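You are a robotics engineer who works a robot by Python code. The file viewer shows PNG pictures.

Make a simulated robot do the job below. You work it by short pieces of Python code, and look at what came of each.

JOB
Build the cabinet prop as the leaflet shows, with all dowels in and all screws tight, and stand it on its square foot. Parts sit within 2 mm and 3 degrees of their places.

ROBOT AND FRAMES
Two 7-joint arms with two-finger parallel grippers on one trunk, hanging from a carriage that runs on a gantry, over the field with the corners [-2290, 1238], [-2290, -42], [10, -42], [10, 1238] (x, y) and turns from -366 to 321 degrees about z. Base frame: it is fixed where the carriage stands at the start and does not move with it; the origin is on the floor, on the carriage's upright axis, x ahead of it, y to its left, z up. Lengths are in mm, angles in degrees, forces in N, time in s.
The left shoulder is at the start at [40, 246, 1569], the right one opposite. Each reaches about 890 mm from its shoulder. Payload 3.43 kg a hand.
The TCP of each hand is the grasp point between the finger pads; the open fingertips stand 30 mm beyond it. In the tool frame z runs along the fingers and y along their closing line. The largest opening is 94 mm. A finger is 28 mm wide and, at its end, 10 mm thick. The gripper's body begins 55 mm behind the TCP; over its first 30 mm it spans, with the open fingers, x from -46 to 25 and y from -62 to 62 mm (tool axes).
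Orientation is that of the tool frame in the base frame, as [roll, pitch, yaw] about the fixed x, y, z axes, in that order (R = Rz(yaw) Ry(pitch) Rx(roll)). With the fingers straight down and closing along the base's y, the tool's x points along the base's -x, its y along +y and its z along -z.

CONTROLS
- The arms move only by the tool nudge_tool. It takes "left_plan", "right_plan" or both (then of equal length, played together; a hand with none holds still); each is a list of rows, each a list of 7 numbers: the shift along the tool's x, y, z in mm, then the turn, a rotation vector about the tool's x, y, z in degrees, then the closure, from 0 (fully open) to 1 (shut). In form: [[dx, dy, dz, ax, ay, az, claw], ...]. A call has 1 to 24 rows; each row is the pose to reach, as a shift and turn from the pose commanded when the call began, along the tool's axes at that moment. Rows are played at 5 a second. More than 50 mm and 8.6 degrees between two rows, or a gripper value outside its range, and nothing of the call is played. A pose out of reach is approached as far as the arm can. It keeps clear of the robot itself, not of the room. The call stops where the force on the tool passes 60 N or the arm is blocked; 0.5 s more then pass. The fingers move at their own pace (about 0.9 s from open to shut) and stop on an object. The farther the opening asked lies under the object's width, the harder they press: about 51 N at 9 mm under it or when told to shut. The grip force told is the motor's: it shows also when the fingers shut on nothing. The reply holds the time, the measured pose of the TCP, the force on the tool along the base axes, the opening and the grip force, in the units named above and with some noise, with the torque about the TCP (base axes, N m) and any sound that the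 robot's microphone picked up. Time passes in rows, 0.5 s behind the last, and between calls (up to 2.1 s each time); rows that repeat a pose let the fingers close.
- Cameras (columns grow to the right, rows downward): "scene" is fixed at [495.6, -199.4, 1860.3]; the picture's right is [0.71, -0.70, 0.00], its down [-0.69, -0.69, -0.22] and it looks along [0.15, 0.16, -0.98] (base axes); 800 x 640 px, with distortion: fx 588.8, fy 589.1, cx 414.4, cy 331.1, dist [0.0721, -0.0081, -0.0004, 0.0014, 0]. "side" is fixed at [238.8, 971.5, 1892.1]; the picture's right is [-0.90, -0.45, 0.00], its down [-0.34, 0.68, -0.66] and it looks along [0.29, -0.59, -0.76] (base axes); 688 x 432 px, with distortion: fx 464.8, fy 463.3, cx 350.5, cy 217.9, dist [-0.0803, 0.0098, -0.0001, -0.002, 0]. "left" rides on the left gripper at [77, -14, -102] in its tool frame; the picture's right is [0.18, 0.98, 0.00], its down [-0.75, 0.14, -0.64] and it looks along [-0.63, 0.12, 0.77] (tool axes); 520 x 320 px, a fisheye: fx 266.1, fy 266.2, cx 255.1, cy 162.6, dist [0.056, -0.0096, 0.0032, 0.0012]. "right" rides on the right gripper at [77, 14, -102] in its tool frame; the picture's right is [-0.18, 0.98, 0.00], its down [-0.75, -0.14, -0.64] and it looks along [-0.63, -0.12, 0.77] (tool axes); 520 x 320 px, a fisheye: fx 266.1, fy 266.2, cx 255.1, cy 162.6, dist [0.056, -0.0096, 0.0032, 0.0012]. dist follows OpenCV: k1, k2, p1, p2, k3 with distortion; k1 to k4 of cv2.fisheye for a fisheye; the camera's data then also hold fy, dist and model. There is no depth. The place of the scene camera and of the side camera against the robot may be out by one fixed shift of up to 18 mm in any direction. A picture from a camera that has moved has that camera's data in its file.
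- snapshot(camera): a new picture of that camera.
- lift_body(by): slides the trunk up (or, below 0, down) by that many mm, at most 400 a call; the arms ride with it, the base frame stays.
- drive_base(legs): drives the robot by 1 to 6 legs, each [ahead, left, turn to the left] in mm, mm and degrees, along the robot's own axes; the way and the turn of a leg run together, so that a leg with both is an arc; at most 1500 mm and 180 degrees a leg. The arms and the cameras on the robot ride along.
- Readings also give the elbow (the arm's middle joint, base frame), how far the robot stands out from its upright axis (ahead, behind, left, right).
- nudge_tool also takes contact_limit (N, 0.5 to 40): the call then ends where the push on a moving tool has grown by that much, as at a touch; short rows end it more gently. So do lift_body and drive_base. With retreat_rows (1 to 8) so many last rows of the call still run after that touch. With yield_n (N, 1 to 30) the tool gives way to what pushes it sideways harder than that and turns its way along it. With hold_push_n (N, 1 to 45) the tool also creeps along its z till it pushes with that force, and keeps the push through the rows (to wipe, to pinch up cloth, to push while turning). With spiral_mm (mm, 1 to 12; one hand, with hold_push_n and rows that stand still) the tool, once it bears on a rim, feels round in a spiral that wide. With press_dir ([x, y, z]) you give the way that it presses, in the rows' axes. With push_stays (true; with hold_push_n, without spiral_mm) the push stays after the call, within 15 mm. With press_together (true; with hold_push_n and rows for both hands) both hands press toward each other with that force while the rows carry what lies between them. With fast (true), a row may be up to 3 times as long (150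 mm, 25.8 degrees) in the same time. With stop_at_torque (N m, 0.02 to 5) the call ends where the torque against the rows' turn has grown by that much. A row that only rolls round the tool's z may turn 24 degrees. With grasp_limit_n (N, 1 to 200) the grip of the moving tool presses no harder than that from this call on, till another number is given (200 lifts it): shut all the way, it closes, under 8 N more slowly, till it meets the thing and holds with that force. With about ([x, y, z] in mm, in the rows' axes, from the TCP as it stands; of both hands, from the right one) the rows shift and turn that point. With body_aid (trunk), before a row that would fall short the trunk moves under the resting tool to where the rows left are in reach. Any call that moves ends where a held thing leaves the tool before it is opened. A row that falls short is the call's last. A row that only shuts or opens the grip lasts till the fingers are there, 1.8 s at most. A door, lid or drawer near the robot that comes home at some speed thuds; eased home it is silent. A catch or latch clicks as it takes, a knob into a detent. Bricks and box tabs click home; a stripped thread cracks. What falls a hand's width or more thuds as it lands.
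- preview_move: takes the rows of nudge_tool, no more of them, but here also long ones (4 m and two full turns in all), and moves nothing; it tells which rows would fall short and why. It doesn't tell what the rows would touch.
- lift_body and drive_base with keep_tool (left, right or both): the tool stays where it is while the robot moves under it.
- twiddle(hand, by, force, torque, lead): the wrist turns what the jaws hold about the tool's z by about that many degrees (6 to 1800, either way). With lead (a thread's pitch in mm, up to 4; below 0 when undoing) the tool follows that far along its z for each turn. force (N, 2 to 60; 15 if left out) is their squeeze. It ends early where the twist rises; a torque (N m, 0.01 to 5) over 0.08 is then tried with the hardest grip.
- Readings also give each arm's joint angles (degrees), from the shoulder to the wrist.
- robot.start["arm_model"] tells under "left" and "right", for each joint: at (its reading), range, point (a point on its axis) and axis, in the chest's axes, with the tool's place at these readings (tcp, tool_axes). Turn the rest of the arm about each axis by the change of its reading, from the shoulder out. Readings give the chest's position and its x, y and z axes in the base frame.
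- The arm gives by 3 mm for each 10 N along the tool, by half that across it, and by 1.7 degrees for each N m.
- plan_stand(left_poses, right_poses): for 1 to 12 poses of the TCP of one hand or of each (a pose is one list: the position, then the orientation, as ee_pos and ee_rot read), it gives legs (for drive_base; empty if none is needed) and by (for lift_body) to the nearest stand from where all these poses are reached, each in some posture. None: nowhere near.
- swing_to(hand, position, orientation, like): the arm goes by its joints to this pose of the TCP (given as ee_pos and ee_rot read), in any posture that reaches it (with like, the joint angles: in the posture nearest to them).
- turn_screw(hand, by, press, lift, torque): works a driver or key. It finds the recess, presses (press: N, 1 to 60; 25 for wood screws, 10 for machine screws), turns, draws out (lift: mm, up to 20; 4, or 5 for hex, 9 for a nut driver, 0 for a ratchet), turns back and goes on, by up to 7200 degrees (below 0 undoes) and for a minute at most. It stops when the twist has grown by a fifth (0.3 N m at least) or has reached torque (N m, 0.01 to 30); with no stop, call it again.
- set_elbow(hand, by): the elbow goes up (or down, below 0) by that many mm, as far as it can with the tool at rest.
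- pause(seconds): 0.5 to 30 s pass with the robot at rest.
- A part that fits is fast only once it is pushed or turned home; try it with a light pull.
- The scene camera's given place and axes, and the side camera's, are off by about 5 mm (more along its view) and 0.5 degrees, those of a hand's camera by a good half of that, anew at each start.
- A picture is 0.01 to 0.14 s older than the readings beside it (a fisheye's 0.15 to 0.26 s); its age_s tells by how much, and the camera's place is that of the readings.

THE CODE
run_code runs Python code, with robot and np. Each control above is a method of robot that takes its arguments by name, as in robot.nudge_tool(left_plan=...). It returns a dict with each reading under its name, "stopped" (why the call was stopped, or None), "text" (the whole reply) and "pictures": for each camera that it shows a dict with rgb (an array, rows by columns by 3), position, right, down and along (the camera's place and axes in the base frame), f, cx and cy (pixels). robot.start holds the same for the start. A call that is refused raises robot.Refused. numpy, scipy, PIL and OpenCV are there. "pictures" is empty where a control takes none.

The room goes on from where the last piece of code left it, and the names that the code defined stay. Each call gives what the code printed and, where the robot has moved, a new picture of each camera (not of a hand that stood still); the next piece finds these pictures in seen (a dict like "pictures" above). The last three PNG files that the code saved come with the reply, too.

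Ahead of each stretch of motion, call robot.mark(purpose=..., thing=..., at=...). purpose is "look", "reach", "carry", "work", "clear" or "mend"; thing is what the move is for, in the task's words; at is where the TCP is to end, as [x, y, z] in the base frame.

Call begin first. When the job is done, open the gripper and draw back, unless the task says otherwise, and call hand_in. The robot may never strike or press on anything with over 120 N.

Request:
begin()

```text
The code runs in /workdir/runs/start0.
time_s: 0.0
left_ee_pos: [390.2, 31.7, 1010.2]
left_ee_rot: [180.0, 0.0, -180.0]
left_contact_force: [0.6, 0.0, 1.0]
left_ft_torque: [0.02, 0.01, -0.03]
left_finger_gap: 93.9
left_grip_force: 0.0
left_joint angles: [2.7, -1.8, -33.2, 86.5, 10.0, -89.8, 23.2]
left_elbow: [82.7, 217.6, 1230.8]
right_ee_pos: [386.0, -257.0, 1073.0]
right_ee_rot: [180.0, 0.0, 179.9]
right_contact_force: [0.4, 0.8, -0.2]
right_ft_torque: [0.0, 0.02, 0.0]
right_finger_gap: 93.9
right_grip_force: 0.1
right_joint angles: [-7.8, 0.3, 0.9, 108.0, 2.2, -100.2, -3.0]
right_elbow: [25.2, -251.1, 1231.4]
trunk travel left (down, up): [-722.0, 59.0]
robot x, y, heading: [0.2, 0.4, 0.1]
stands out: [441.0, 94.0, 312.0, 318.0]
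chest position: [-0.0, 0.9, 1570.3]
chest axes: [[1.0, 0.0, 0.0], [0.0, 1.0, 0.0], [0.0, 0.0, 1.0]]
at 0 s; pictures: scene, right, left, side
```

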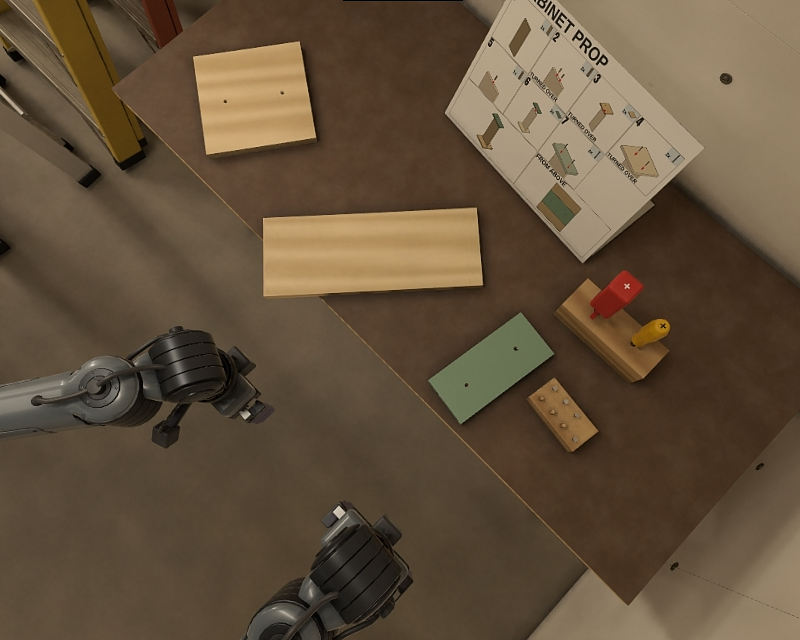

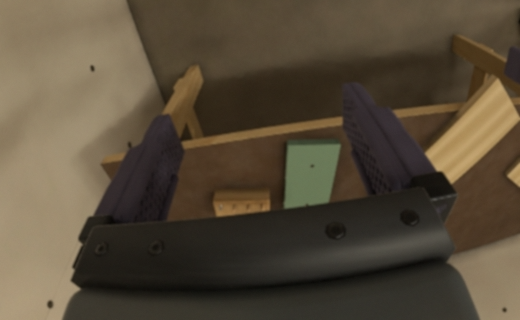

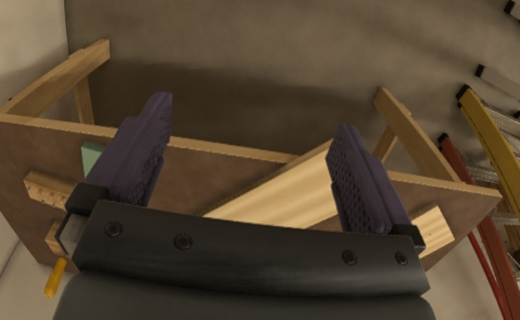

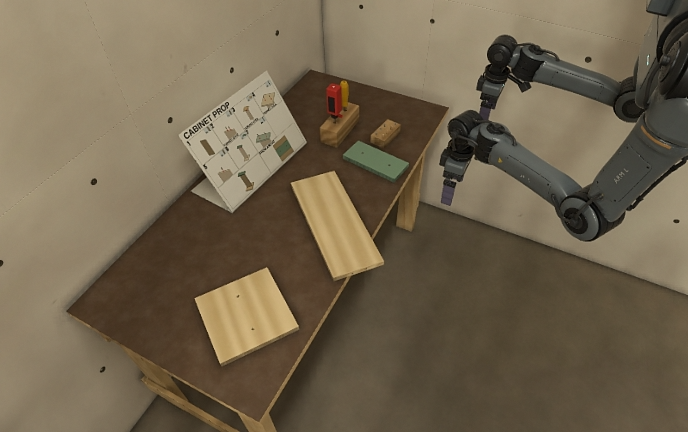

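```python
import numpy as np, cv2
from PIL import Image
print(robot.start.keys())
for k,v in robot.start['pictures'].items():
    print(k,{a:(b if a!='rgb' else b.shape) for a,b in v.items()})
print(robot.start['arm_model'])
def crop(img,box,s,name):
    im=Image.fromarray(img).crop(box); im=im.resize((int(im.width*s),int(im.height*s)),Image.LANCZOS); im.save(name)
P0=robot.start['pictures']
crop(P0['scene']['rgb'],(430,0,720,280),4,'a.png')
crop(P0['side']['rgb'],(165,60,325,220),6,'b.png')
crop(P0['scene']['rgb'],(410,250,700,470),4,'c.png')
```

```text
dict_keys(['stopped', 'text', 'time_s', 'left_ee_pos', 'left_ee_rot', 'left_contact_force', 'left_ft_torque', 'left_finger_gap', 'left_grip_force', 'left_joint angles', 'left_elbow', 'right_ee_pos', 'right_ee_rot', 'right_contact_force', 'right_ft_torque', 'right_finger_gap', 'right_grip_force', 'right_joint angles', 'right_elbow', 'trunk travel left (down, up)', 'robot x, y, heading', 'stands out', 'chest position', 'chest axes', 'pictures', 'arm_model'])
scene {'position': array([ 495.6, -199.4, 1860.3]), 'right': array([ 0.7107, -0.7035,  0.    ]), 'down': array([-0.6865, -0.6934, -0.2188]), 'along': array([ 0.1539,  0.1555, -0.9758]), 'f': 588.8, 'cx': 414.4, 'cy': 331.1, 'fy': 589.1, 'dist': array([ 0.0721, -0.0081, -0.0004,  0.0014,  0.    ]), 'model': 'radial', 'age_s': 0.034, 'rgb': (640, 800, 3)}
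right {'position': array([ 307.9, -240.9, 1174.6]), 'right': array([1.833e-01, 9.830e-01, 7.000e-04]), 'down': array([ 0.7542, -0.1412,  0.6413]), 'along': array([ 0.6305, -0.117 , -0.7673]), 'f': 266.1, 'cx': 255.1, 'cy': 162.6, 'fy': 266.2, 'dist': array([ 0.056 , -0.0096,  0.0032,  0.0012]), 'model': 'fisheye', 'age_s': 0.213, 'rgb': (320, 520, 3)}
left {'position': array([ 314.4,   18.3, 1111.6]), 'right': array([-1.852e-01,  9.827e-01, -3.000e-04]), 'down': array([0.7529, 0.1421, 0.6426]), 'along': array([ 0.6315,  0.1188, -0.7662]), 'f': 266.1, 'cx': 255.1, 'cy': 162.6, 'fy': 266.2, 'dist': array([ 0.056 , -0.0096,  0.0032,  0.0012]), 'model': 'fisheye', 'age_s': 0.211, 'rgb': (320, 520, 3)}
side {'position': array([ 238.8,  971.5, 1892.1]), 'right': array([-0.8953, -0.4454,  0.    ]), 'down': array([-0.3365,  0.6763, -0.6553]), 'along': array([ 0.2919, -0.5867, -0.7554]), 'f': 464.8, 'cx': 350.5, 'cy': 217.9, 'fy': 463.3, 'dist': array([-0.0803,  0.0098, -0.0001, -0.002 ,  0.    ]), 'model': 'radial', 'age_s': 0.031, 'rgb': (432, 688, 3)}
{'left': {'at': [2.73, -1.84, -33.19, 86.47, 10.01, -89.76, 23.23], 'range': [[-66.0, 170.0], [-23.0, 147.0], [-147.0, 147.0], [2.0, 144.0], [-84.0, 84.0], [-115.0, 115.0], [-172.0, 172.0]], 'point': [[40.0, 173.2, 0.0], [40.0, 246.2, 0.0], [44.8, 242.9, -101.5], [82.3, 218.2, -336.4], [318.9, 63.1, -368.9], [390.7, 32.3, -369.2], [390.7, 32.3, -424.2]], 'axis': [[0.0, -1.0, 0.0], [0.9989, 0.0, 0.0477], [-0.0477, 0.0321, 0.9983], [-0.5481, -0.8364, 0.0007], [0.0039, -0.0017, 1.0], [-0.3944, -0.9189, 0.0], [0.0, 0.0, 1.0]], 'slides': [False, False, False, False, False, False, False], 'tcp': [390.7, 32.3, -559.2], 'tool_axes': [[-1.0, 0.0, 0.0], [0.0, 1.0, 0.0], [0.0, 0.0, -1.0]]}, 'right': {'at': [-7.8, 0.26, 0.91, 108.01, 2.17, -100.22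, -3.0], 'range': [[-66.0, 170.0], [-23.0, 147.0], [-147.0, 147.0], [2.0, 144.0], [-84.0, 84.0], [-115.0, 115.0], [-172.0, 172.0]], 'point': [[40.0, -173.2, 0.0], [40.0, -246.2, 0.0], [26.2, -246.6, -100.7], [25.0, -248.2, -339.9], [309.1, -252.4, -320.4], [385.9, -256.4, -306.6], [385.9, -256.4, -361.6]], 'axis': [[0.0, -1.0, 0.0], [-0.9908, 0.0, 0.1357], [-0.1357, -0.0046, -0.9907], [-0.0151, -0.9999, 0.0067], [0.1773, -0.0093, -0.9841], [-0.0523, -0.9986, 0.0], [0.0001, 0.0, -1.0]], 'slides': [False, False, False, False, False, False, False], 'tcp': [385.9, -256.4, -496.6], 'tool_axes': [[-1.0, 0.0, -0.0001], [0.0, 1.0, 0.0], [0.0001, 0.0, -1.0]]}}
at 0 s; pictures: a.png, b.png, c.png
```

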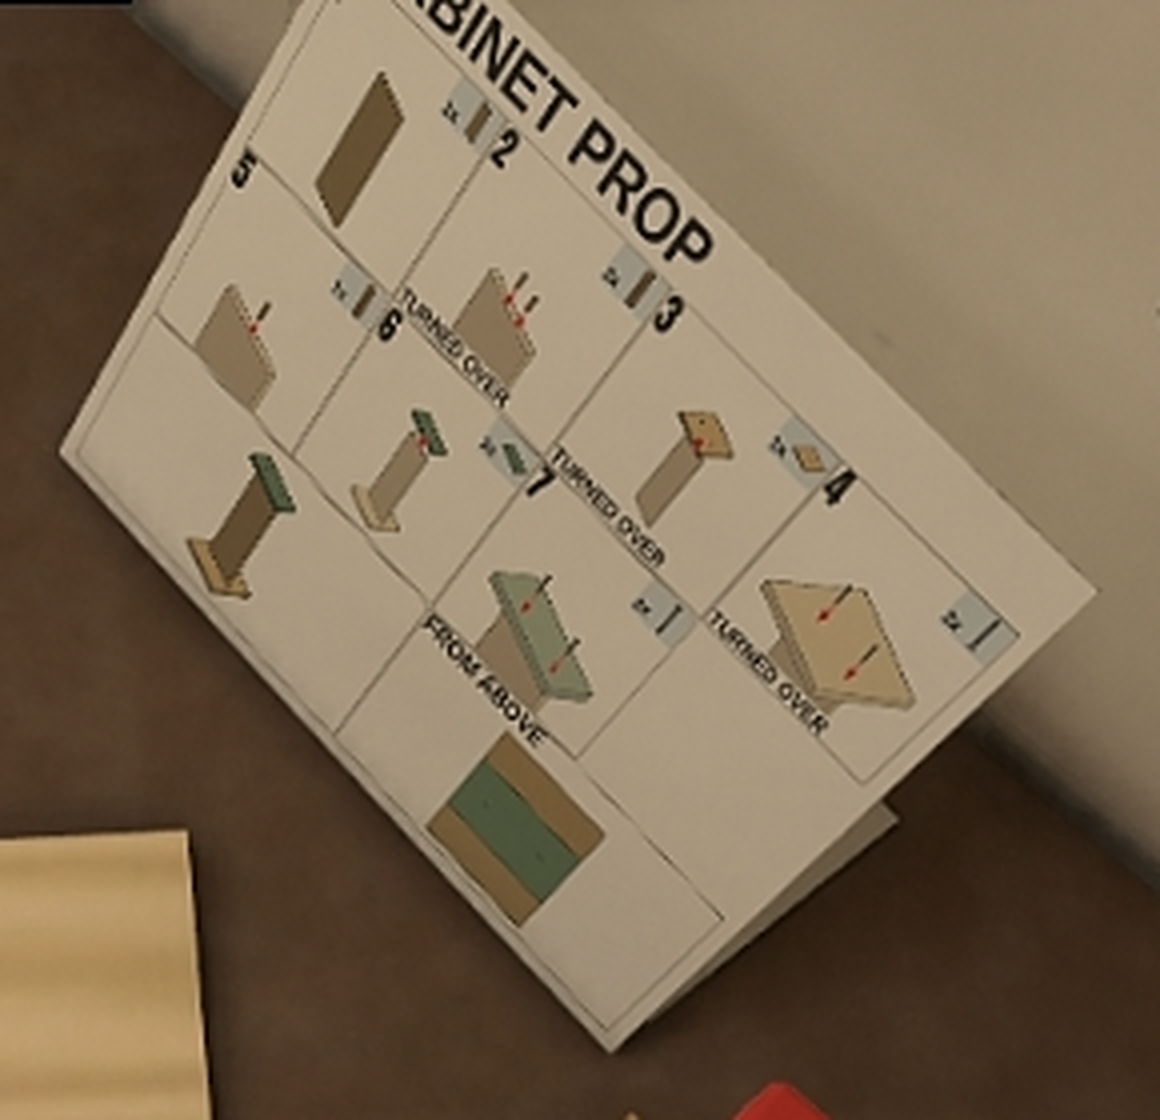

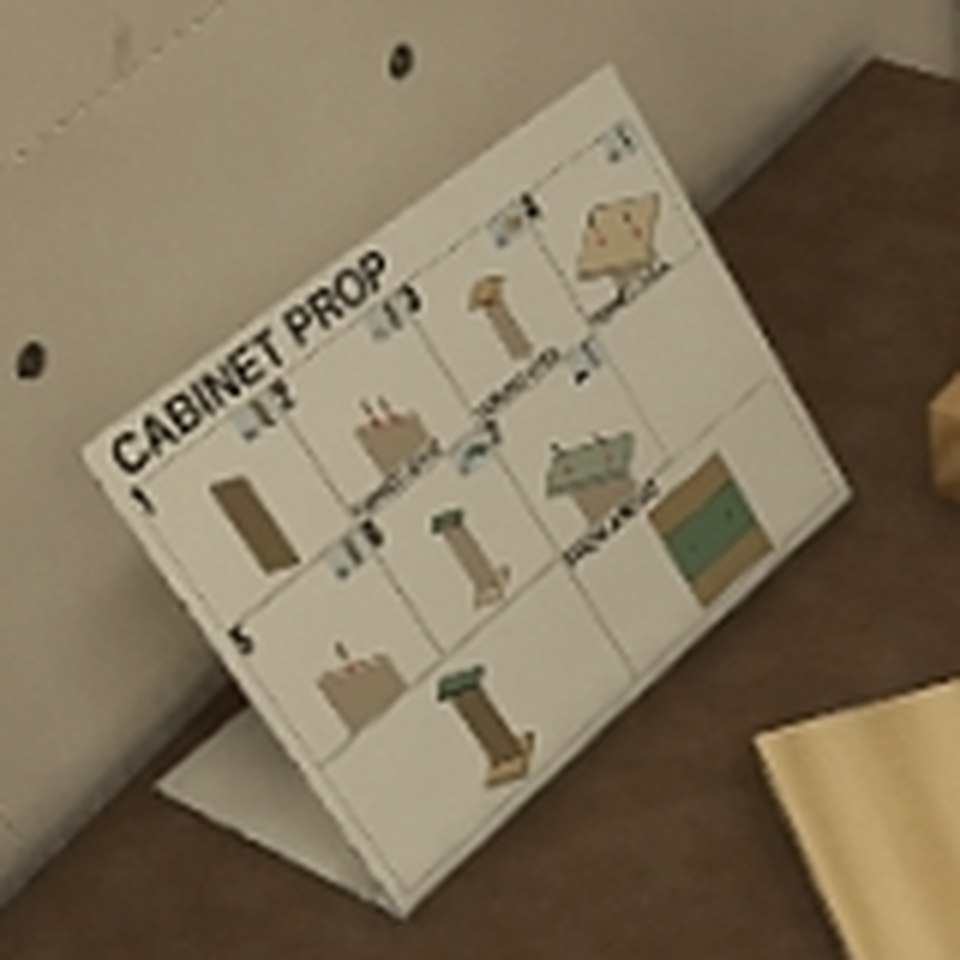

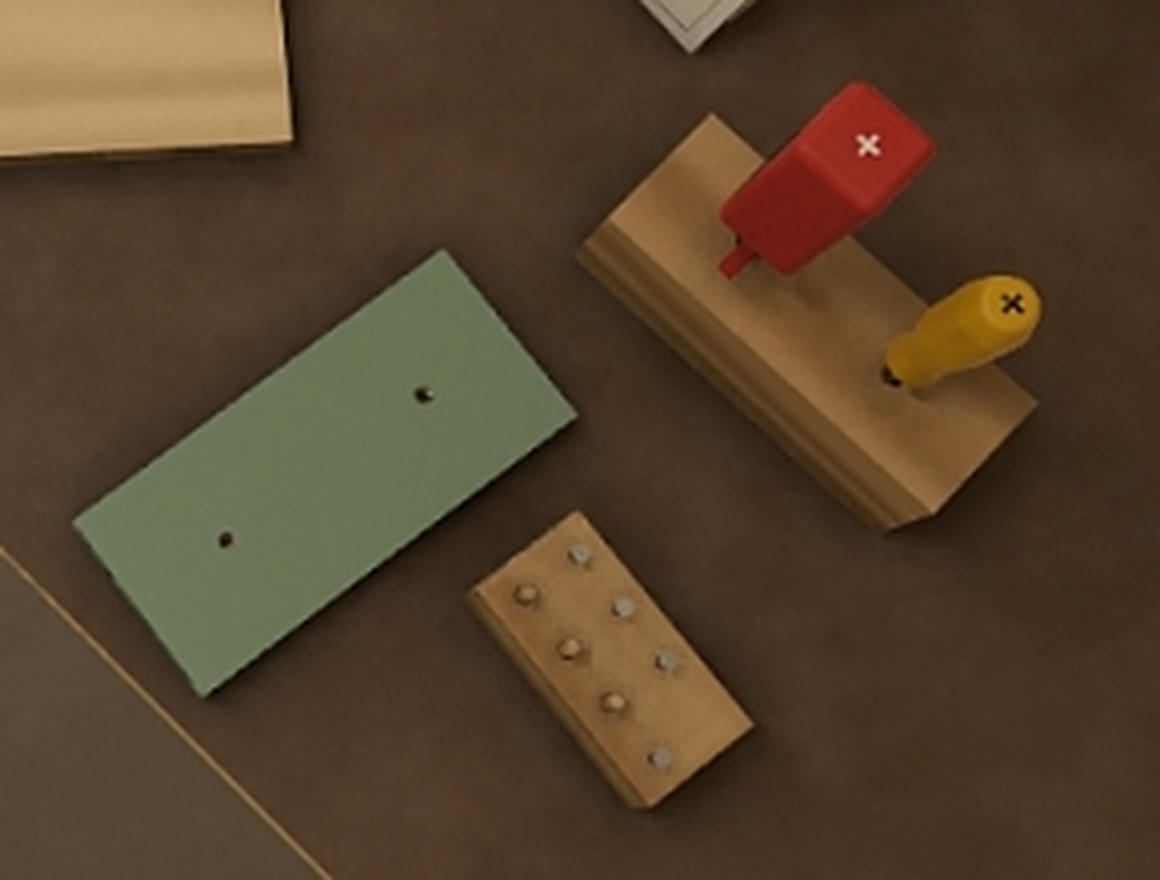

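```python
from scipy.spatial.transform import Rotation as Rot
from scipy.optimize import least_squares
def snap(cam,n=1):
    acc=None
    for i in range(n):
        r=robot.snapshot(camera=cam); p=r['pictures'][cam]
        acc=p['rgb'].astype(float) if acc is None else acc+p['rgb']
    p=dict(p); p['rgb']=np.clip(acc/n+0.5,0,255).astype(np.uint8); p['flt']=acc/n; p['read']={k:v for k,v in r.items() if k!='pictures'}
    return p
def KD(p):
    return np.array([[p['f'],0,p['cx']],[0,p['fy'],p['cy']],[0,0,1.]]),np.array(p['dist'],float)
def Rcam(p):
    R=np.array([p['right'],p['down'],p['along']],float).T
    u,s,v=np.linalg.svd(R); return u@v
def ray(p,uv):
    K,D=KD(p); uv=np.array(uv,float).reshape(-1,1,2)
    n=cv2.fisheye.undistortPoints(uv,K,D) if p['model']=='fisheye' else cv2.undistortPointsIter(uv,K,D,None,None,(3,50,1e-9))
    n=n.reshape(-1,2); d=np.c_[n,np.ones(len(n))]@Rcam(p).T
    return d/np.linalg.norm(d,axis=1,keepdims=True)
def proj(p,X):
    X=np.array(X,float).reshape(-1,3); c=(X-p['position'])@Rcam(p); K,D=KD(p)
    if p['model']=='fisheye':
        r=np.hypot(c[:,0],c[:,1])+1e-12; th=np.arctan2(r,c[:,2]); td=th*(1+D[0]*th**2+D[1]*th**4+D[2]*th**6+D[3]*th**8)
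        return np.c_[K[0,0]*td*c[:,0]/r+K[0,2],K[1,1]*td*c[:,1]/r+K[1,2]]
    x=c[:,0]/c[:,2];y=c[:,1]/c[:,2];r2=x*x+y*y;k=1+D[0]*r2+D[1]*r2**2+D[4]*r2**3
    return np.c_[K[0,0]*(x*k+2*D[2]*x*y+D[3]*(r2+2*x*x))+K[0,2],K[1,1]*(y*k+D[2]*(r2+2*y*y)+2*D[3]*x*y)+K[1,2]]
def onz(p,uv,z):
    d=ray(p,uv); return p['position']+d*((z-p['position'][2])/d[:,2:3])
def tri(*obs):
    A=np.zeros((3,3));b=np.zeros(3)
    for p,uv in obs:
        d=ray(p,uv)[0];M=np.eye(3)-np.outer(d,d);A+=M;b+=M@p['position']
    X=np.linalg.solve(A,b)
    return X,[np.round(proj(p,X)[0]-uv,2) for p,uv in obs]
def rect(p,O,ex,ey,w,h,s):
    u,v=np.meshgrid(np.arange(int(w*s))/s,np.arange(int(h*s))/s)
    X=np.array(O)+u[...,None]*np.array(ex)+v[...,None]*np.array(ey)
    m=proj(p,X.reshape(-1,3)).reshape(u.shape+(2,)).astype(np.float32)
    return cv2.remap(p['rgb'],m[...,0],m[...,1],cv2.INTER_CUBIC)
np.set_printoptions(precision=2,suppress=True,linewidth=160)
S0=snap('scene',8); D0=snap('side',8)
print(S0['read']['text'])
cs={'BL':((445,113),(232.3,212.5)),'BR':((582.5,262.5),(307,142)),'TR':((704.5,147.5),(266.5,70.5))}
L={}
for k,(a,b) in cs.items(): print(k)
# side: which corner is which
for k,a,b in [('BL',(445,113),(232.3,212.5)),('BR',(582.5,262.5),(307,142)),('TR',(704.5,147.5),(266.5,70.5))]:
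    L[k],e=tri((S0,a),(D0,b)); print(k,L[k],e)
ex=L['BR']-L['BL'];w=np.linalg.norm(ex);ex/=w; ey=L['BR']-L['TR'];h=np.linalg.norm(ey);ey/=h
Image.fromarray(rect(S0,L['BL']-ey*h,ex,ey,w,h,4)).save('a.png')
print(w,h)
```

```text
taken
BL
BR
TR
BL [1027.17  252.08  774.44] [array([-0.96,  1.79]), array([-1.05, -0.59])]
BR [ 986.01 -158.81  777.04] [array([-1.36,  1.98]), array([-1.06, -0.56])]
TR [1134.42 -174.14 1030.28] [array([-1.56,  2.06]), array([-0.79, -0.62])]
412.95294047385585 293.92098322425227
at 0 s; pictures: a.png
```

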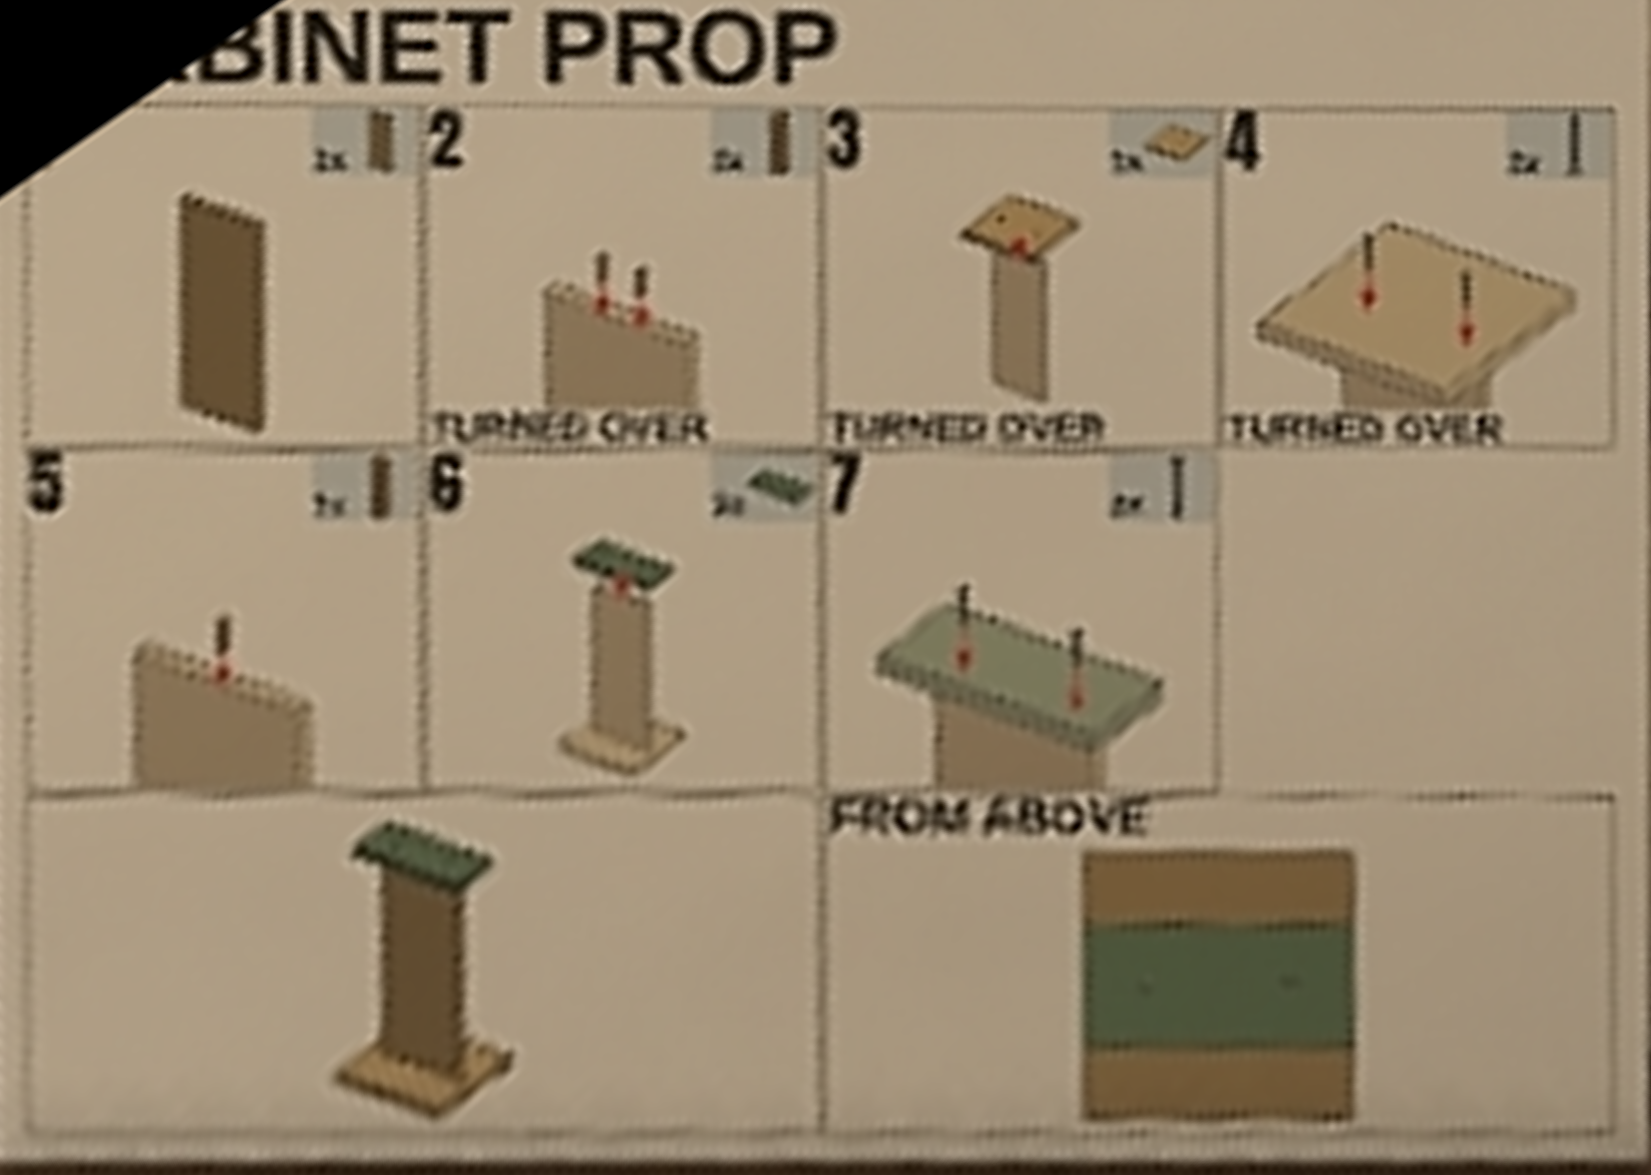

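```python
def cropg(p,box,s,name,step=10,grid=True,gamma=1.0,pts=None):
    img=p['rgb'] if isinstance(p,dict) else p
    x0,y0,x1,y1=box
    M=np.array([[s,0,-x0*s],[0,s,-y0*s]],float)
    im=cv2.warpAffine(img,M,(int((x1-x0)*s),int((y1-y0)*s)),flags=cv2.INTER_CUBIC)
    if gamma!=1: im=(255*(im/255.)**gamma).astype(np.uint8)
    im=np.ascontiguousarray(im)
    if grid:
        for x in range(int(np.ceil(x0/step))*step,int(x1),step):
            cv2.line(im,(int((x-x0)*s),0),(int((x-x0)*s),8),(0,255,255),1); cv2.putText(im,str(x),(int((x-x0)*s)+2,18),0,0.35,(0,255,255),1)
        for y in range(int(np.ceil(y0/step))*step,int(y1),step):
            cv2.line(im,(0,int((y-y0)*s)),(8,int((y-y0)*s)),(0,255,255),1); cv2.putText(im,str(y),(10,int((y-y0)*s)+4),0,0.35,(0,255,255),1)
    if pts is not None:
        for u,v in np.array(pts).reshape(-1,2):
            cv2.drawMarker(im,(int(round((u-x0)*s)),int(round((v-y0)*s))),(255,0,0),cv2.MARKER_CROSS,9,1)
    if name: Image.fromarray(im).save(name)
    return im
cropg(D0,(280,160,400,290),8,'a.png',gamma=0.8)
cropg(D0,(305,70,425,190),8,'b.png',gamma=0.8)
cropg(D0,(185,255,310,375),8,'c.png',gamma=0.8)
```

```text
at 0 s; pictures: a.png, b.png, c.png
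```

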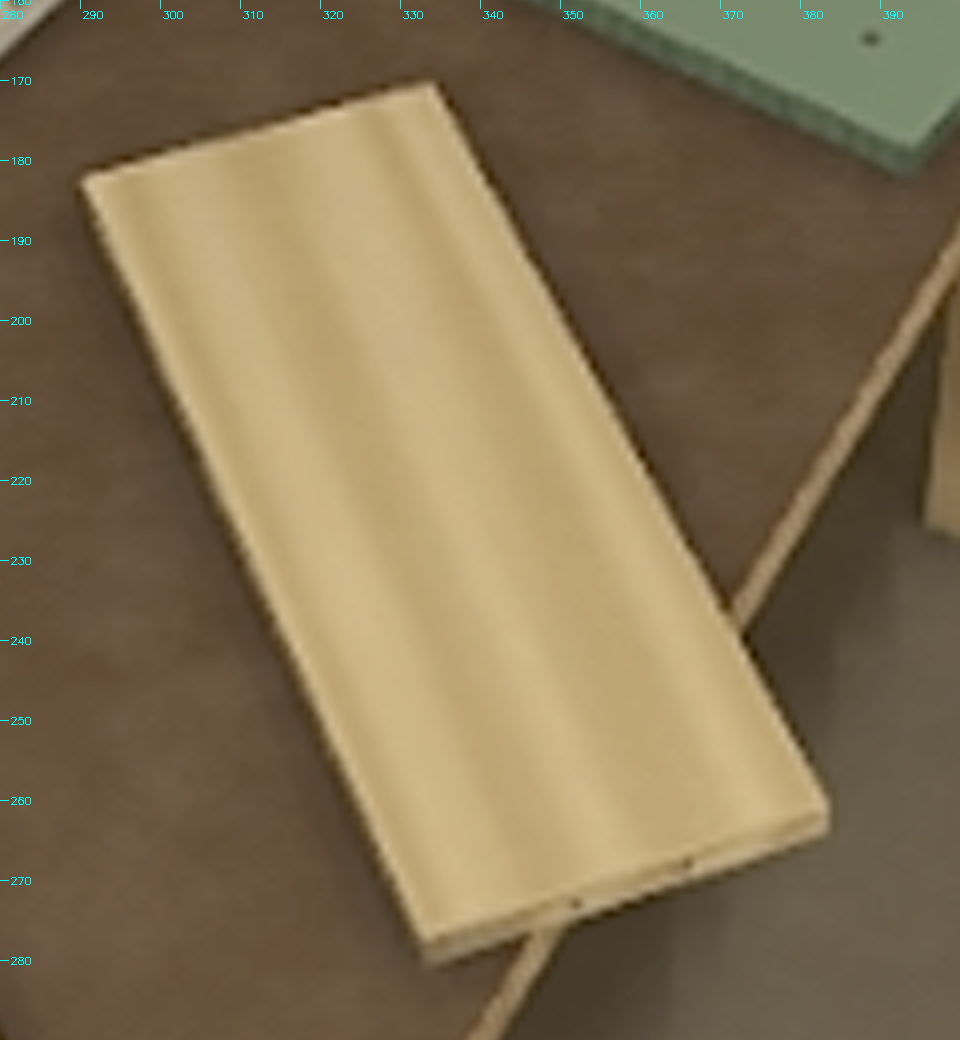

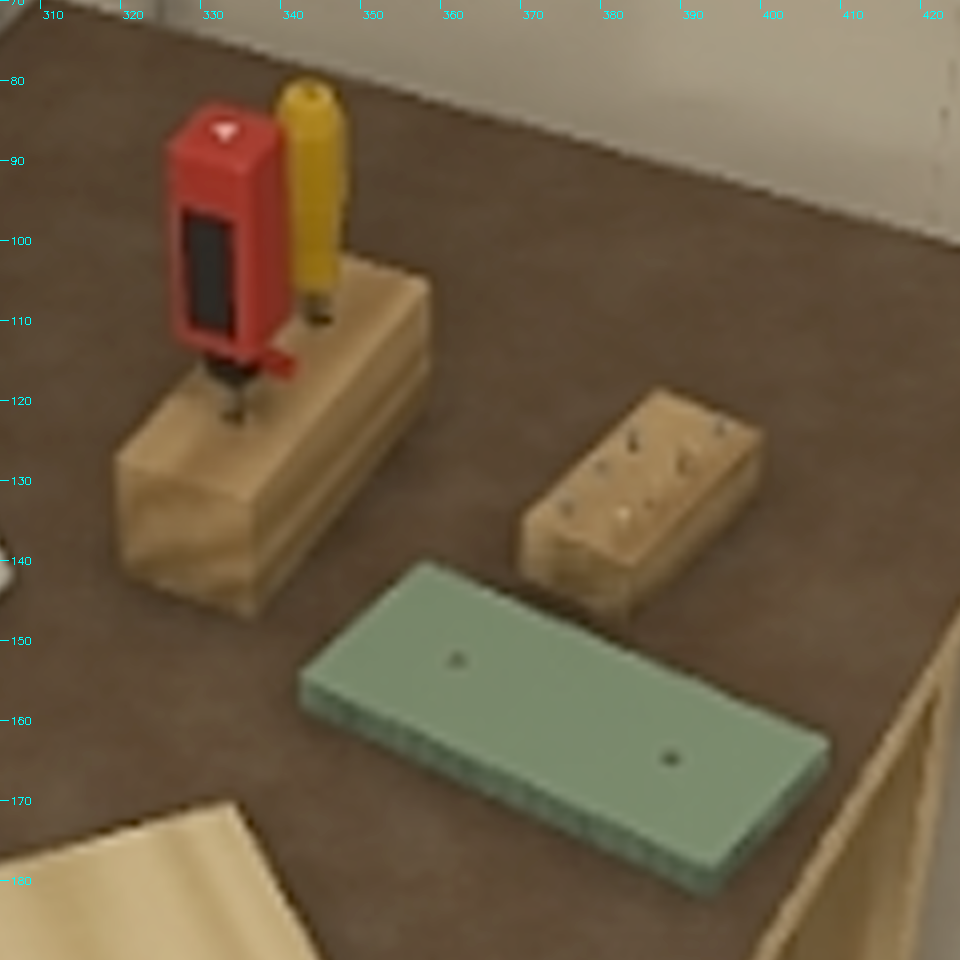

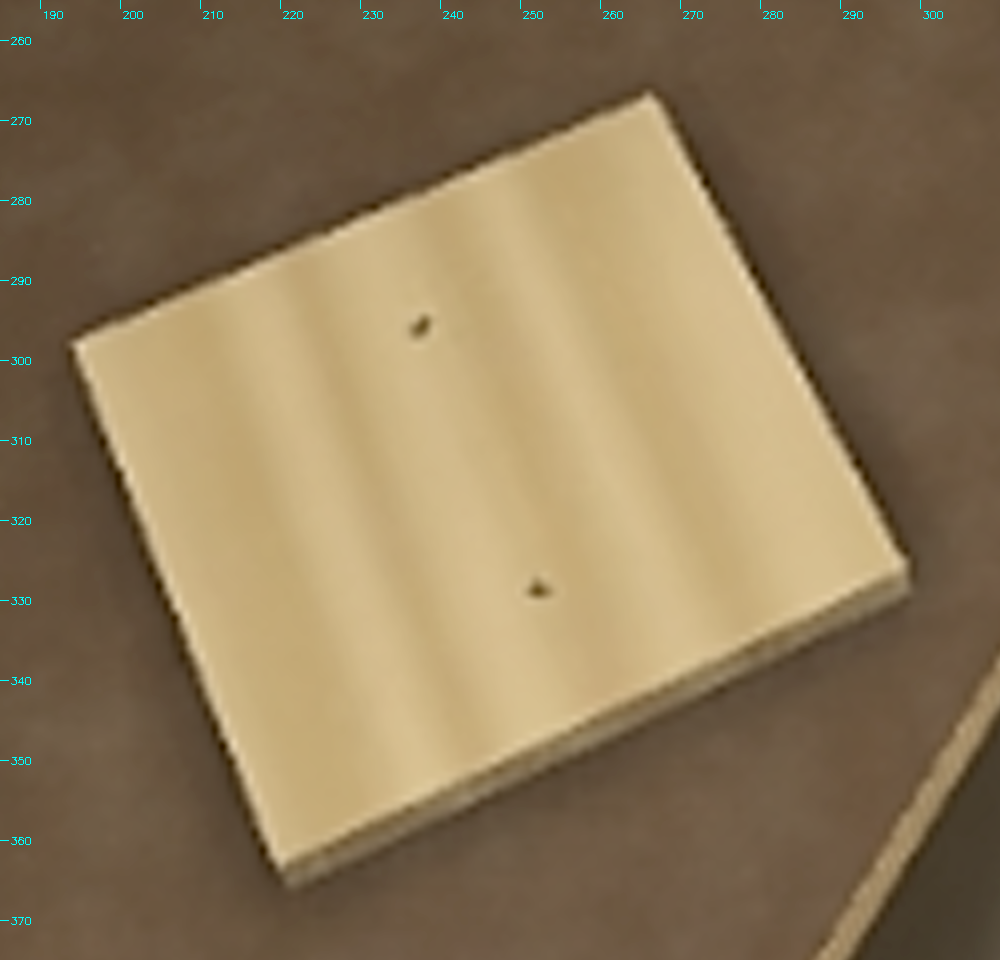

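```python
cropg(S0,(250,195,495,310),5,'a.png',gamma=0.8)
cropg(S0,(515,365,610,460),10,'b.png',gamma=0.8)
cropg(S0,(180,30,330,170),7,'c.png',gamma=0.8)
```

```text
at 0 s; pictures: a.png, b.png, c.png
```

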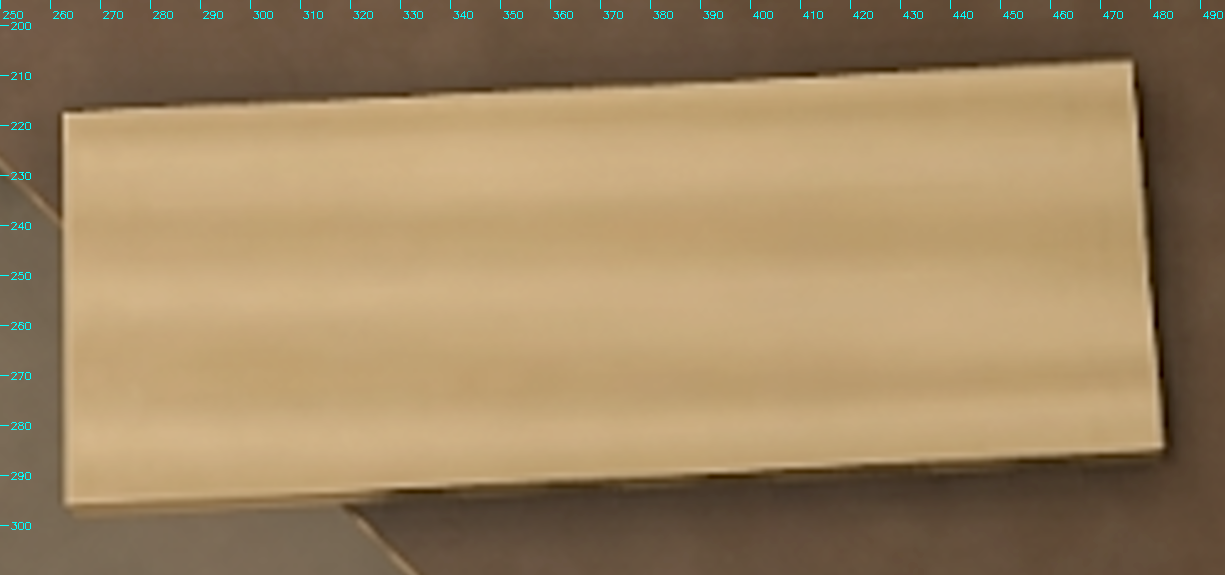

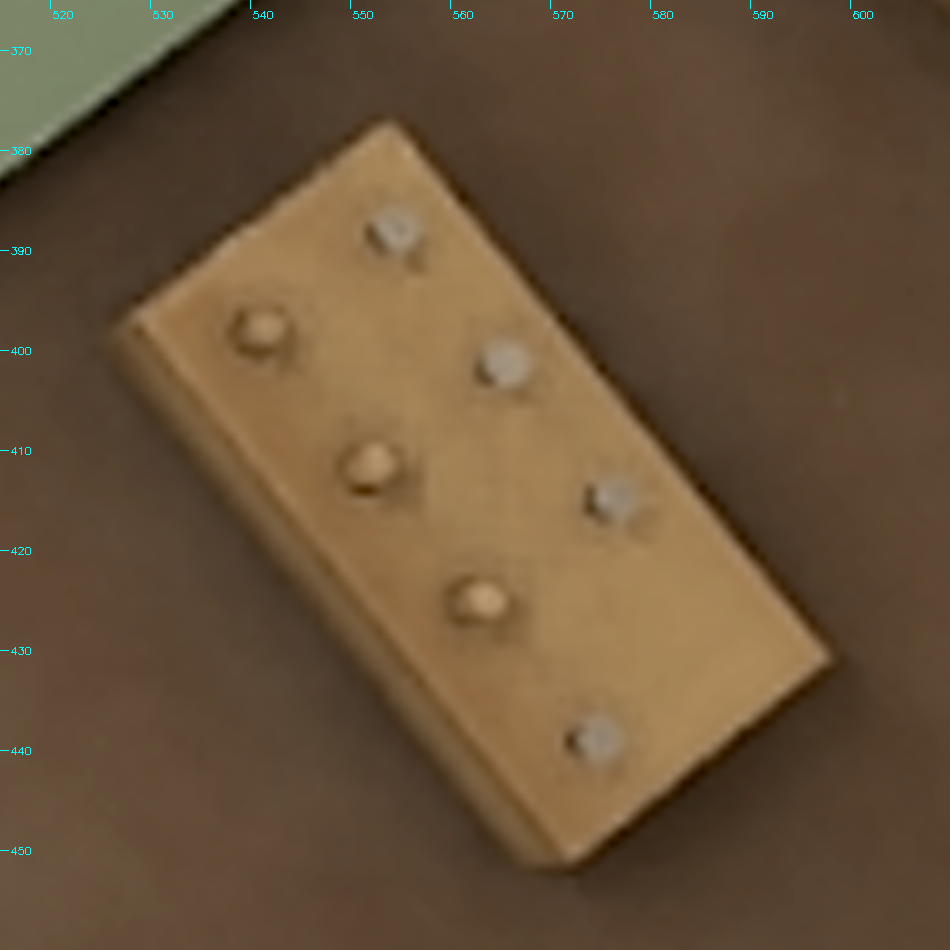

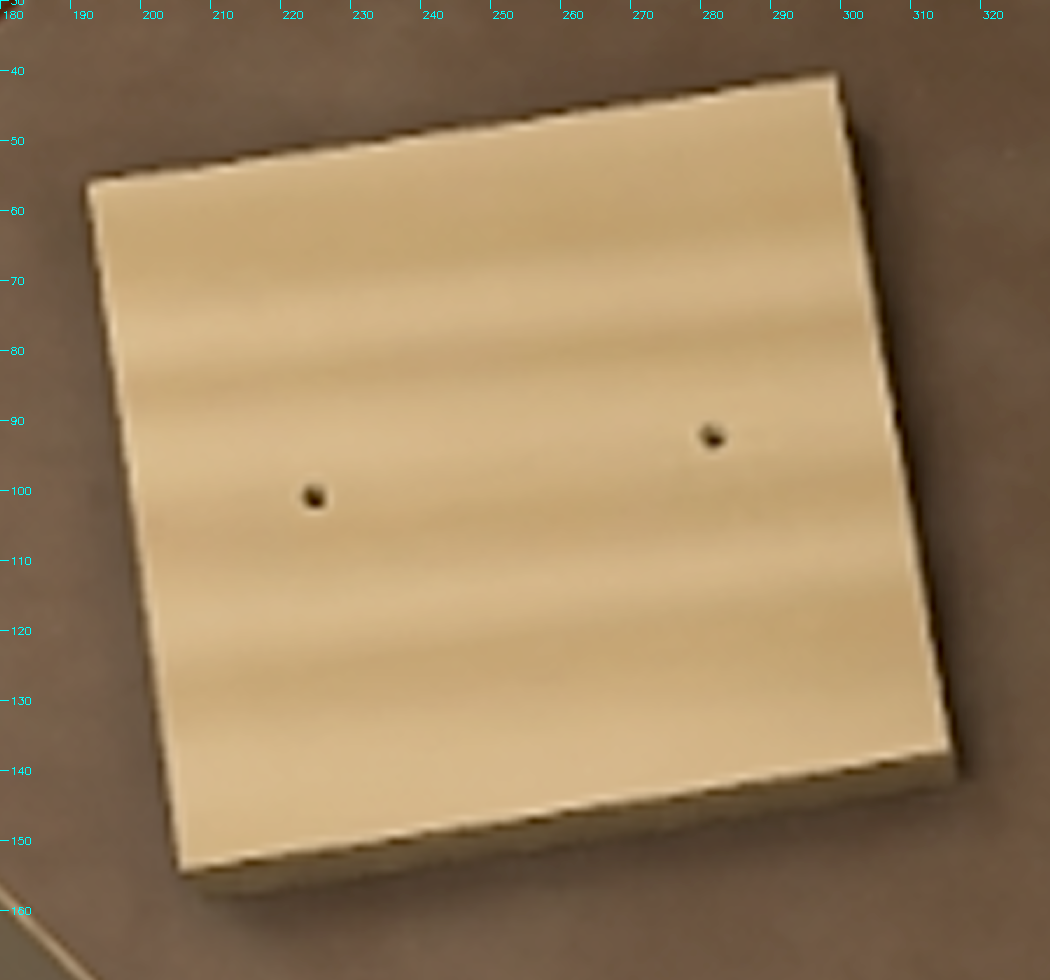

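```python
from scipy.ndimage import map_coordinates, gaussian_filter
def edge_pts(p,a,b,w=3.0,n=30,trim=0.12,sign=None,ch=None):
    img=p.get('flt',p['rgb']).astype(float)
    g=img.mean(2) if ch is None else img@np.array(ch)
    a=np.array(a,float);b=np.array(b,float);d=(b-a)/np.linalg.norm(b-a);nr=np.array([-d[1],d[0]])
    s=np.arange(-w,w+.01,.1);out=[]
    for t in np.linspace(trim,1-trim,n):
        c=a+(b-a)*t;pr=0
        for k in (-.7,0,.7):
            q=c+k*d+s[:,None]*nr; pr=pr+map_coordinates(g,[q[:,1],q[:,0]],order=3,mode='nearest') if False else pr+map_coordinates(g,[q[:,1],q[:,0]],order=1,mode='nearest')
        gr=np.gradient(gaussian_filter(pr,4,mode='nearest'))
        gr=np.abs(gr) if sign is None else gr*sign
        i=np.argmax(gr[3:-3])+3
        out.append(c+(s[i]+0.1*0.5*(gr[i-1]-gr[i+1])/(gr[i-1]-2*gr[i]+gr[i+1]-1e-9))*nr)
    return np.array(out)
def plane_fit(p,pts):
    d=ray(p,pts);w=np.ones(len(d))
    for _ in range(5):
        n=np.linalg.svd(d*w[:,None])[2][-1];r=np.abs(d@n)*p['f'];w=1/np.maximum(1,r/0.25)
    return n
def quad(p,cs,w=2.0):
    cs=np.array(cs,float)
    for it in range(2):
        ns=[plane_fit(p,edge_pts(p,cs[i],cs[(i+1)%4],w)) for i in range(4)]
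        o=[]
        for i in range(4):
            d=np.cross(ns[i-1],ns[i]);d*=np.sign(d@p['along']);o.append(proj(p,p['position']+d/np.linalg.norm(d)*1000)[0])
        cs=np.array(o)
    return cs
Q={}
Q['post']=(quad(S0,[(262.5,217.3),(476.5,207),(482.8,284.5),(263,295.6)],1.5),quad(D0,[(333,277.3),(290,182.3),(334,170),(383.5,260.5)],1.5))
Q['foot']=(quad(S0,[(192.3,56),(299.3,40.5),(315.7,137),(205.5,154.3)],1.5),quad(D0,[(194,297.7),(266.3,266.5),(298.5,325.5),(220,363)],1.5))
Q['head']=(quad(S0,[(428.2,380.7),(521,312.5),(554,353.8),(461,424)],1.5),quad(D0,[(394,178),(342.5,154.5),(358,140),(408.5,162.7)],1.5))
print(Q)
Q['foot']=(Q['foot'][0],Q['foot'][1][[3,0,1,2]])
for k,(a,b) in Q.items():
    for sh in range(4):
      X=[tri((S0,a[i]),(D0,b[(i+sh)%4])) for i in range(4)]
      e=np.mean([np.abs(x[1]) for x in X])
      if e<4:
        print(k,sh)
        for x in X: print(x)
        print([np.linalg.norm(X[i][0]-X[i-1][0]).round(1) for i in range(4)])
```

```text
{'post': (array([[262.44, 217.38],
       [476.42, 207.05],
       [482.56, 284.71],
       [262.68, 296.  ]]), array([[332.62, 277.73],
       [289.88, 182.22],
       [333.85, 170.17],
       [383.6 , 260.62]])), 'foot': (array([[192.55,  56.2 ],
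       [299.33,  40.62],
       [315.66, 137.15],
       [205.78, 154.25]]), array([[193.81, 297.79],
       [266.59, 266.68],
       [298.45, 325.94],
       [219.49, 363.31]])), 'head': (array([[427.55, 379.84],
       [520.36, 311.55],
       [554.05, 353.34],
       [460.36, 423.75]]), array([[394.1 , 178.61],
       [342.07, 154.45],
       [357.8 , 139.96],
       [408.65, 162.6 ]]))}
post 0
(array([612.29, 338.27, 788.35]), [array([-0.51,  0.81]), array([-0.62, -0.21])])
(array([922.29,  61.78, 788.29]), [array([-0.65,  1.08]), array([-0.63, -0.32])])
(array([817.01, -56.12, 788.77]), [array([-0.77,  1.2 ]), array([-0.71, -0.3 ])])
(array([507.18, 219.89, 788.76]), [array([-0.63,  0.91]), array([-0.69, -0.18])])
[np.float64(158.3), np.float64(415.4), np.float64(158.1), np.float64(414.9)]
foot 0
(array([743.88, 692.28, 790.76]), [array([-0.4 ,  0.86]), array([-0.69, -0.29])])
(array([922.95, 569.55, 790.55]), [array([-0.49,  1.12]), array([-0.77, -0.38])])
(array([800.7 , 390.2 , 789.44]), [array([-0.54,  1.01]), array([-0.71, -0.31])])
(array([621.29, 513.05, 789.56]), [array([-0.51,  0.86]), array([-0.7 , -0.25])])
[np.float64(217.1), np.float64(217.1), np.float64(217.1), np.float64(217.4)]
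head 0
(array([ 614.71, -111.02,  787.72]), [array([-0.86,  1.33]), array([-0.82, -0.23])])
(array([ 829.31, -142.17,  788.47]), [array([-0.82,  1.25]), array([-0.71, -0.3 ])])
(array([ 814.49, -239.83,  788.72]), [array([-0.96,  1.44]), array([-0.79, -0.32])])
(array([ 600.38, -208.6 ,  787.75]), [array([-0.91,  1.43]), array([-0.84, -0.21])])
[np.float64(98.6), np.float64(216.8), np.float64(98.8), np.float64(216.4)]
at 0 s; pictures: none, as the robot has not moved
```

```python
def topmap(p,z,x0,x1,y0,y1,s,name,step=100):
    # up = +x, left = +y
    im=np.ascontiguousarray(rect(p,[x1,y1,z],[0,-1,0],[-1,0,0],y1-y0,x1-x0,s))
    for x in range(int(np.ceil(x0/step))*step,int(x1),step):
        v=int((x1-x)*s); cv2.line(im,(0,v),(im.shape[1],v),(0,160,160),1); cv2.putText(im,str(x),(2,v-2),0,0.4,(0,255,255),1)
    for y in range(int(np.ceil(y0/step))*step,int(y1),step):
        u=int((y1-y)*s); cv2.line(im,(u,0),(u,im.shape[0]),(0,160,160),1); cv2.putText(im,str(y),(u+2,12),0,0.4,(0,255,255),1)
    if name: Image.fromarray(im).save(name)
    return im
topmap(S0,770,250,1350,-800,950,0.8,'a.png')
topmap(D0,770,250,1350,-800,950,0.8,'b.png')
for nm,a,b in [('tabFL',(113,90),(262,421)),('tabFR',(628,604),(449,107)),('redtop',(647-20,286.5),(333,86.3)),('yeltop',(663,326),(344,81.5)),('redhole',(594.5,310.5),(334,121.5)),('yelhole',(633,344.3),(345,109.8)),
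  ('fh1',(224.8,100.8),(252.3,328.6)),('fh2',(281.7,92.2),(237.5,295.7)),('hh1',(466.3,384.9),(388.8,164.7)),('hh2',(515.8,348.7),(362.1,152.5)),
  ('blk',(554,376.5),(370,134.3)),('blk',(598.7,430.7),(387.5,118.5)),('blk',(572,451.3),(400.6,124)),('blk',(528,396.5),(383.3,140.5)),
  ('s1',(554.7,388),(375.7,133.3)),('s2',(565.5,401.3),(380,128.3)),('s3',(576.3,414.7),(384,124.3)),('s4',(574.7,439),(395,123.2)),('d1',(541.3,397.8),(383,134)),('d3',(563.3,425),(390.7,126))]:
    print(nm,*tri((S0,a),(D0,b)))
cropg(S0,(545,260,685,390),8,'c.png',gamma=0.8)
```

```text
tabFL [580.55 759.35 769.88] [array([-1.1 ,  1.92]), array([-1.79, -0.65])]
tabFR [ 585.38 -613.21  772.01] [array([-1.78,  3.36]), array([-1.52, -0.25])]
redtop [ 909.67 -239.36  991.33] [array([-0.65,  0.9 ]), array([-0.42, -0.23])]
yeltop [ 910.91 -320.85  964.49] [array([-1.4 ,  1.88]), array([-0.86, -0.46])]
redhole [ 907.43 -235.21  844.03] [array([-0.33,  0.48]), array([-0.25, -0.12])]
yelhole [ 908.51 -322.82  839.89] [array([-0.93,  1.3 ]), array([-0.65, -0.31])]
fh1 [724.98 574.27 789.87] [array([-0.39,  0.77]), array([-0.6 , -0.25])]
fh2 [818.65 509.12 790.47] [array([-0.52,  1.07]), array([-0.77, -0.35])]
hh1 [ 658.5  -167.31  787.76] [array([-0.84,  1.3 ]), array([-0.77, -0.23])]
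hh2 [ 771.09 -184.79  787.32] [array([-1.05,  1.6 ]), array([-0.92, -0.35])]
blk [ 777.77 -267.29  808.48] [array([-0.83,  1.26]), array([-0.68, -0.26])]
blk [ 760.71 -386.01  806.91] [array([-1.41,  2.12]), array([-1.1 , -0.38])]
blk [ 702.2  -377.14  806.53] [array([-1.12,  1.76]), array([-0.92, -0.27])]
blk [ 719.89 -259.15  806.09] [array([-0.56,  0.87]), array([-0.49, -0.16])]
s1 [ 762.47 -282.19  808.34] [array([-1.11,  1.69]), array([-0.92, -0.33])]
s2 [ 757.67 -310.77  813.  ] [array([-1.  ,  1.52]), array([-0.81, -0.29])]
s3 [ 753.8  -339.48  813.01] [array([-0.93,  1.42]), array([-0.75, -0.26])]
s4 [ 720.37 -365.57  811.88] [array([-1.04,  1.62]), array([-0.85, -0.27])]
d1 [ 730.58 -276.37  820.39] [array([-0.92,  1.42]), array([-0.77, -0.26])]
d3 [ 724.05 -334.8   818.28] [array([-0.67,  1.04]), array([-0.55, -0.18])]
at 0 s; pictures: a.png, b.png, c.png
```

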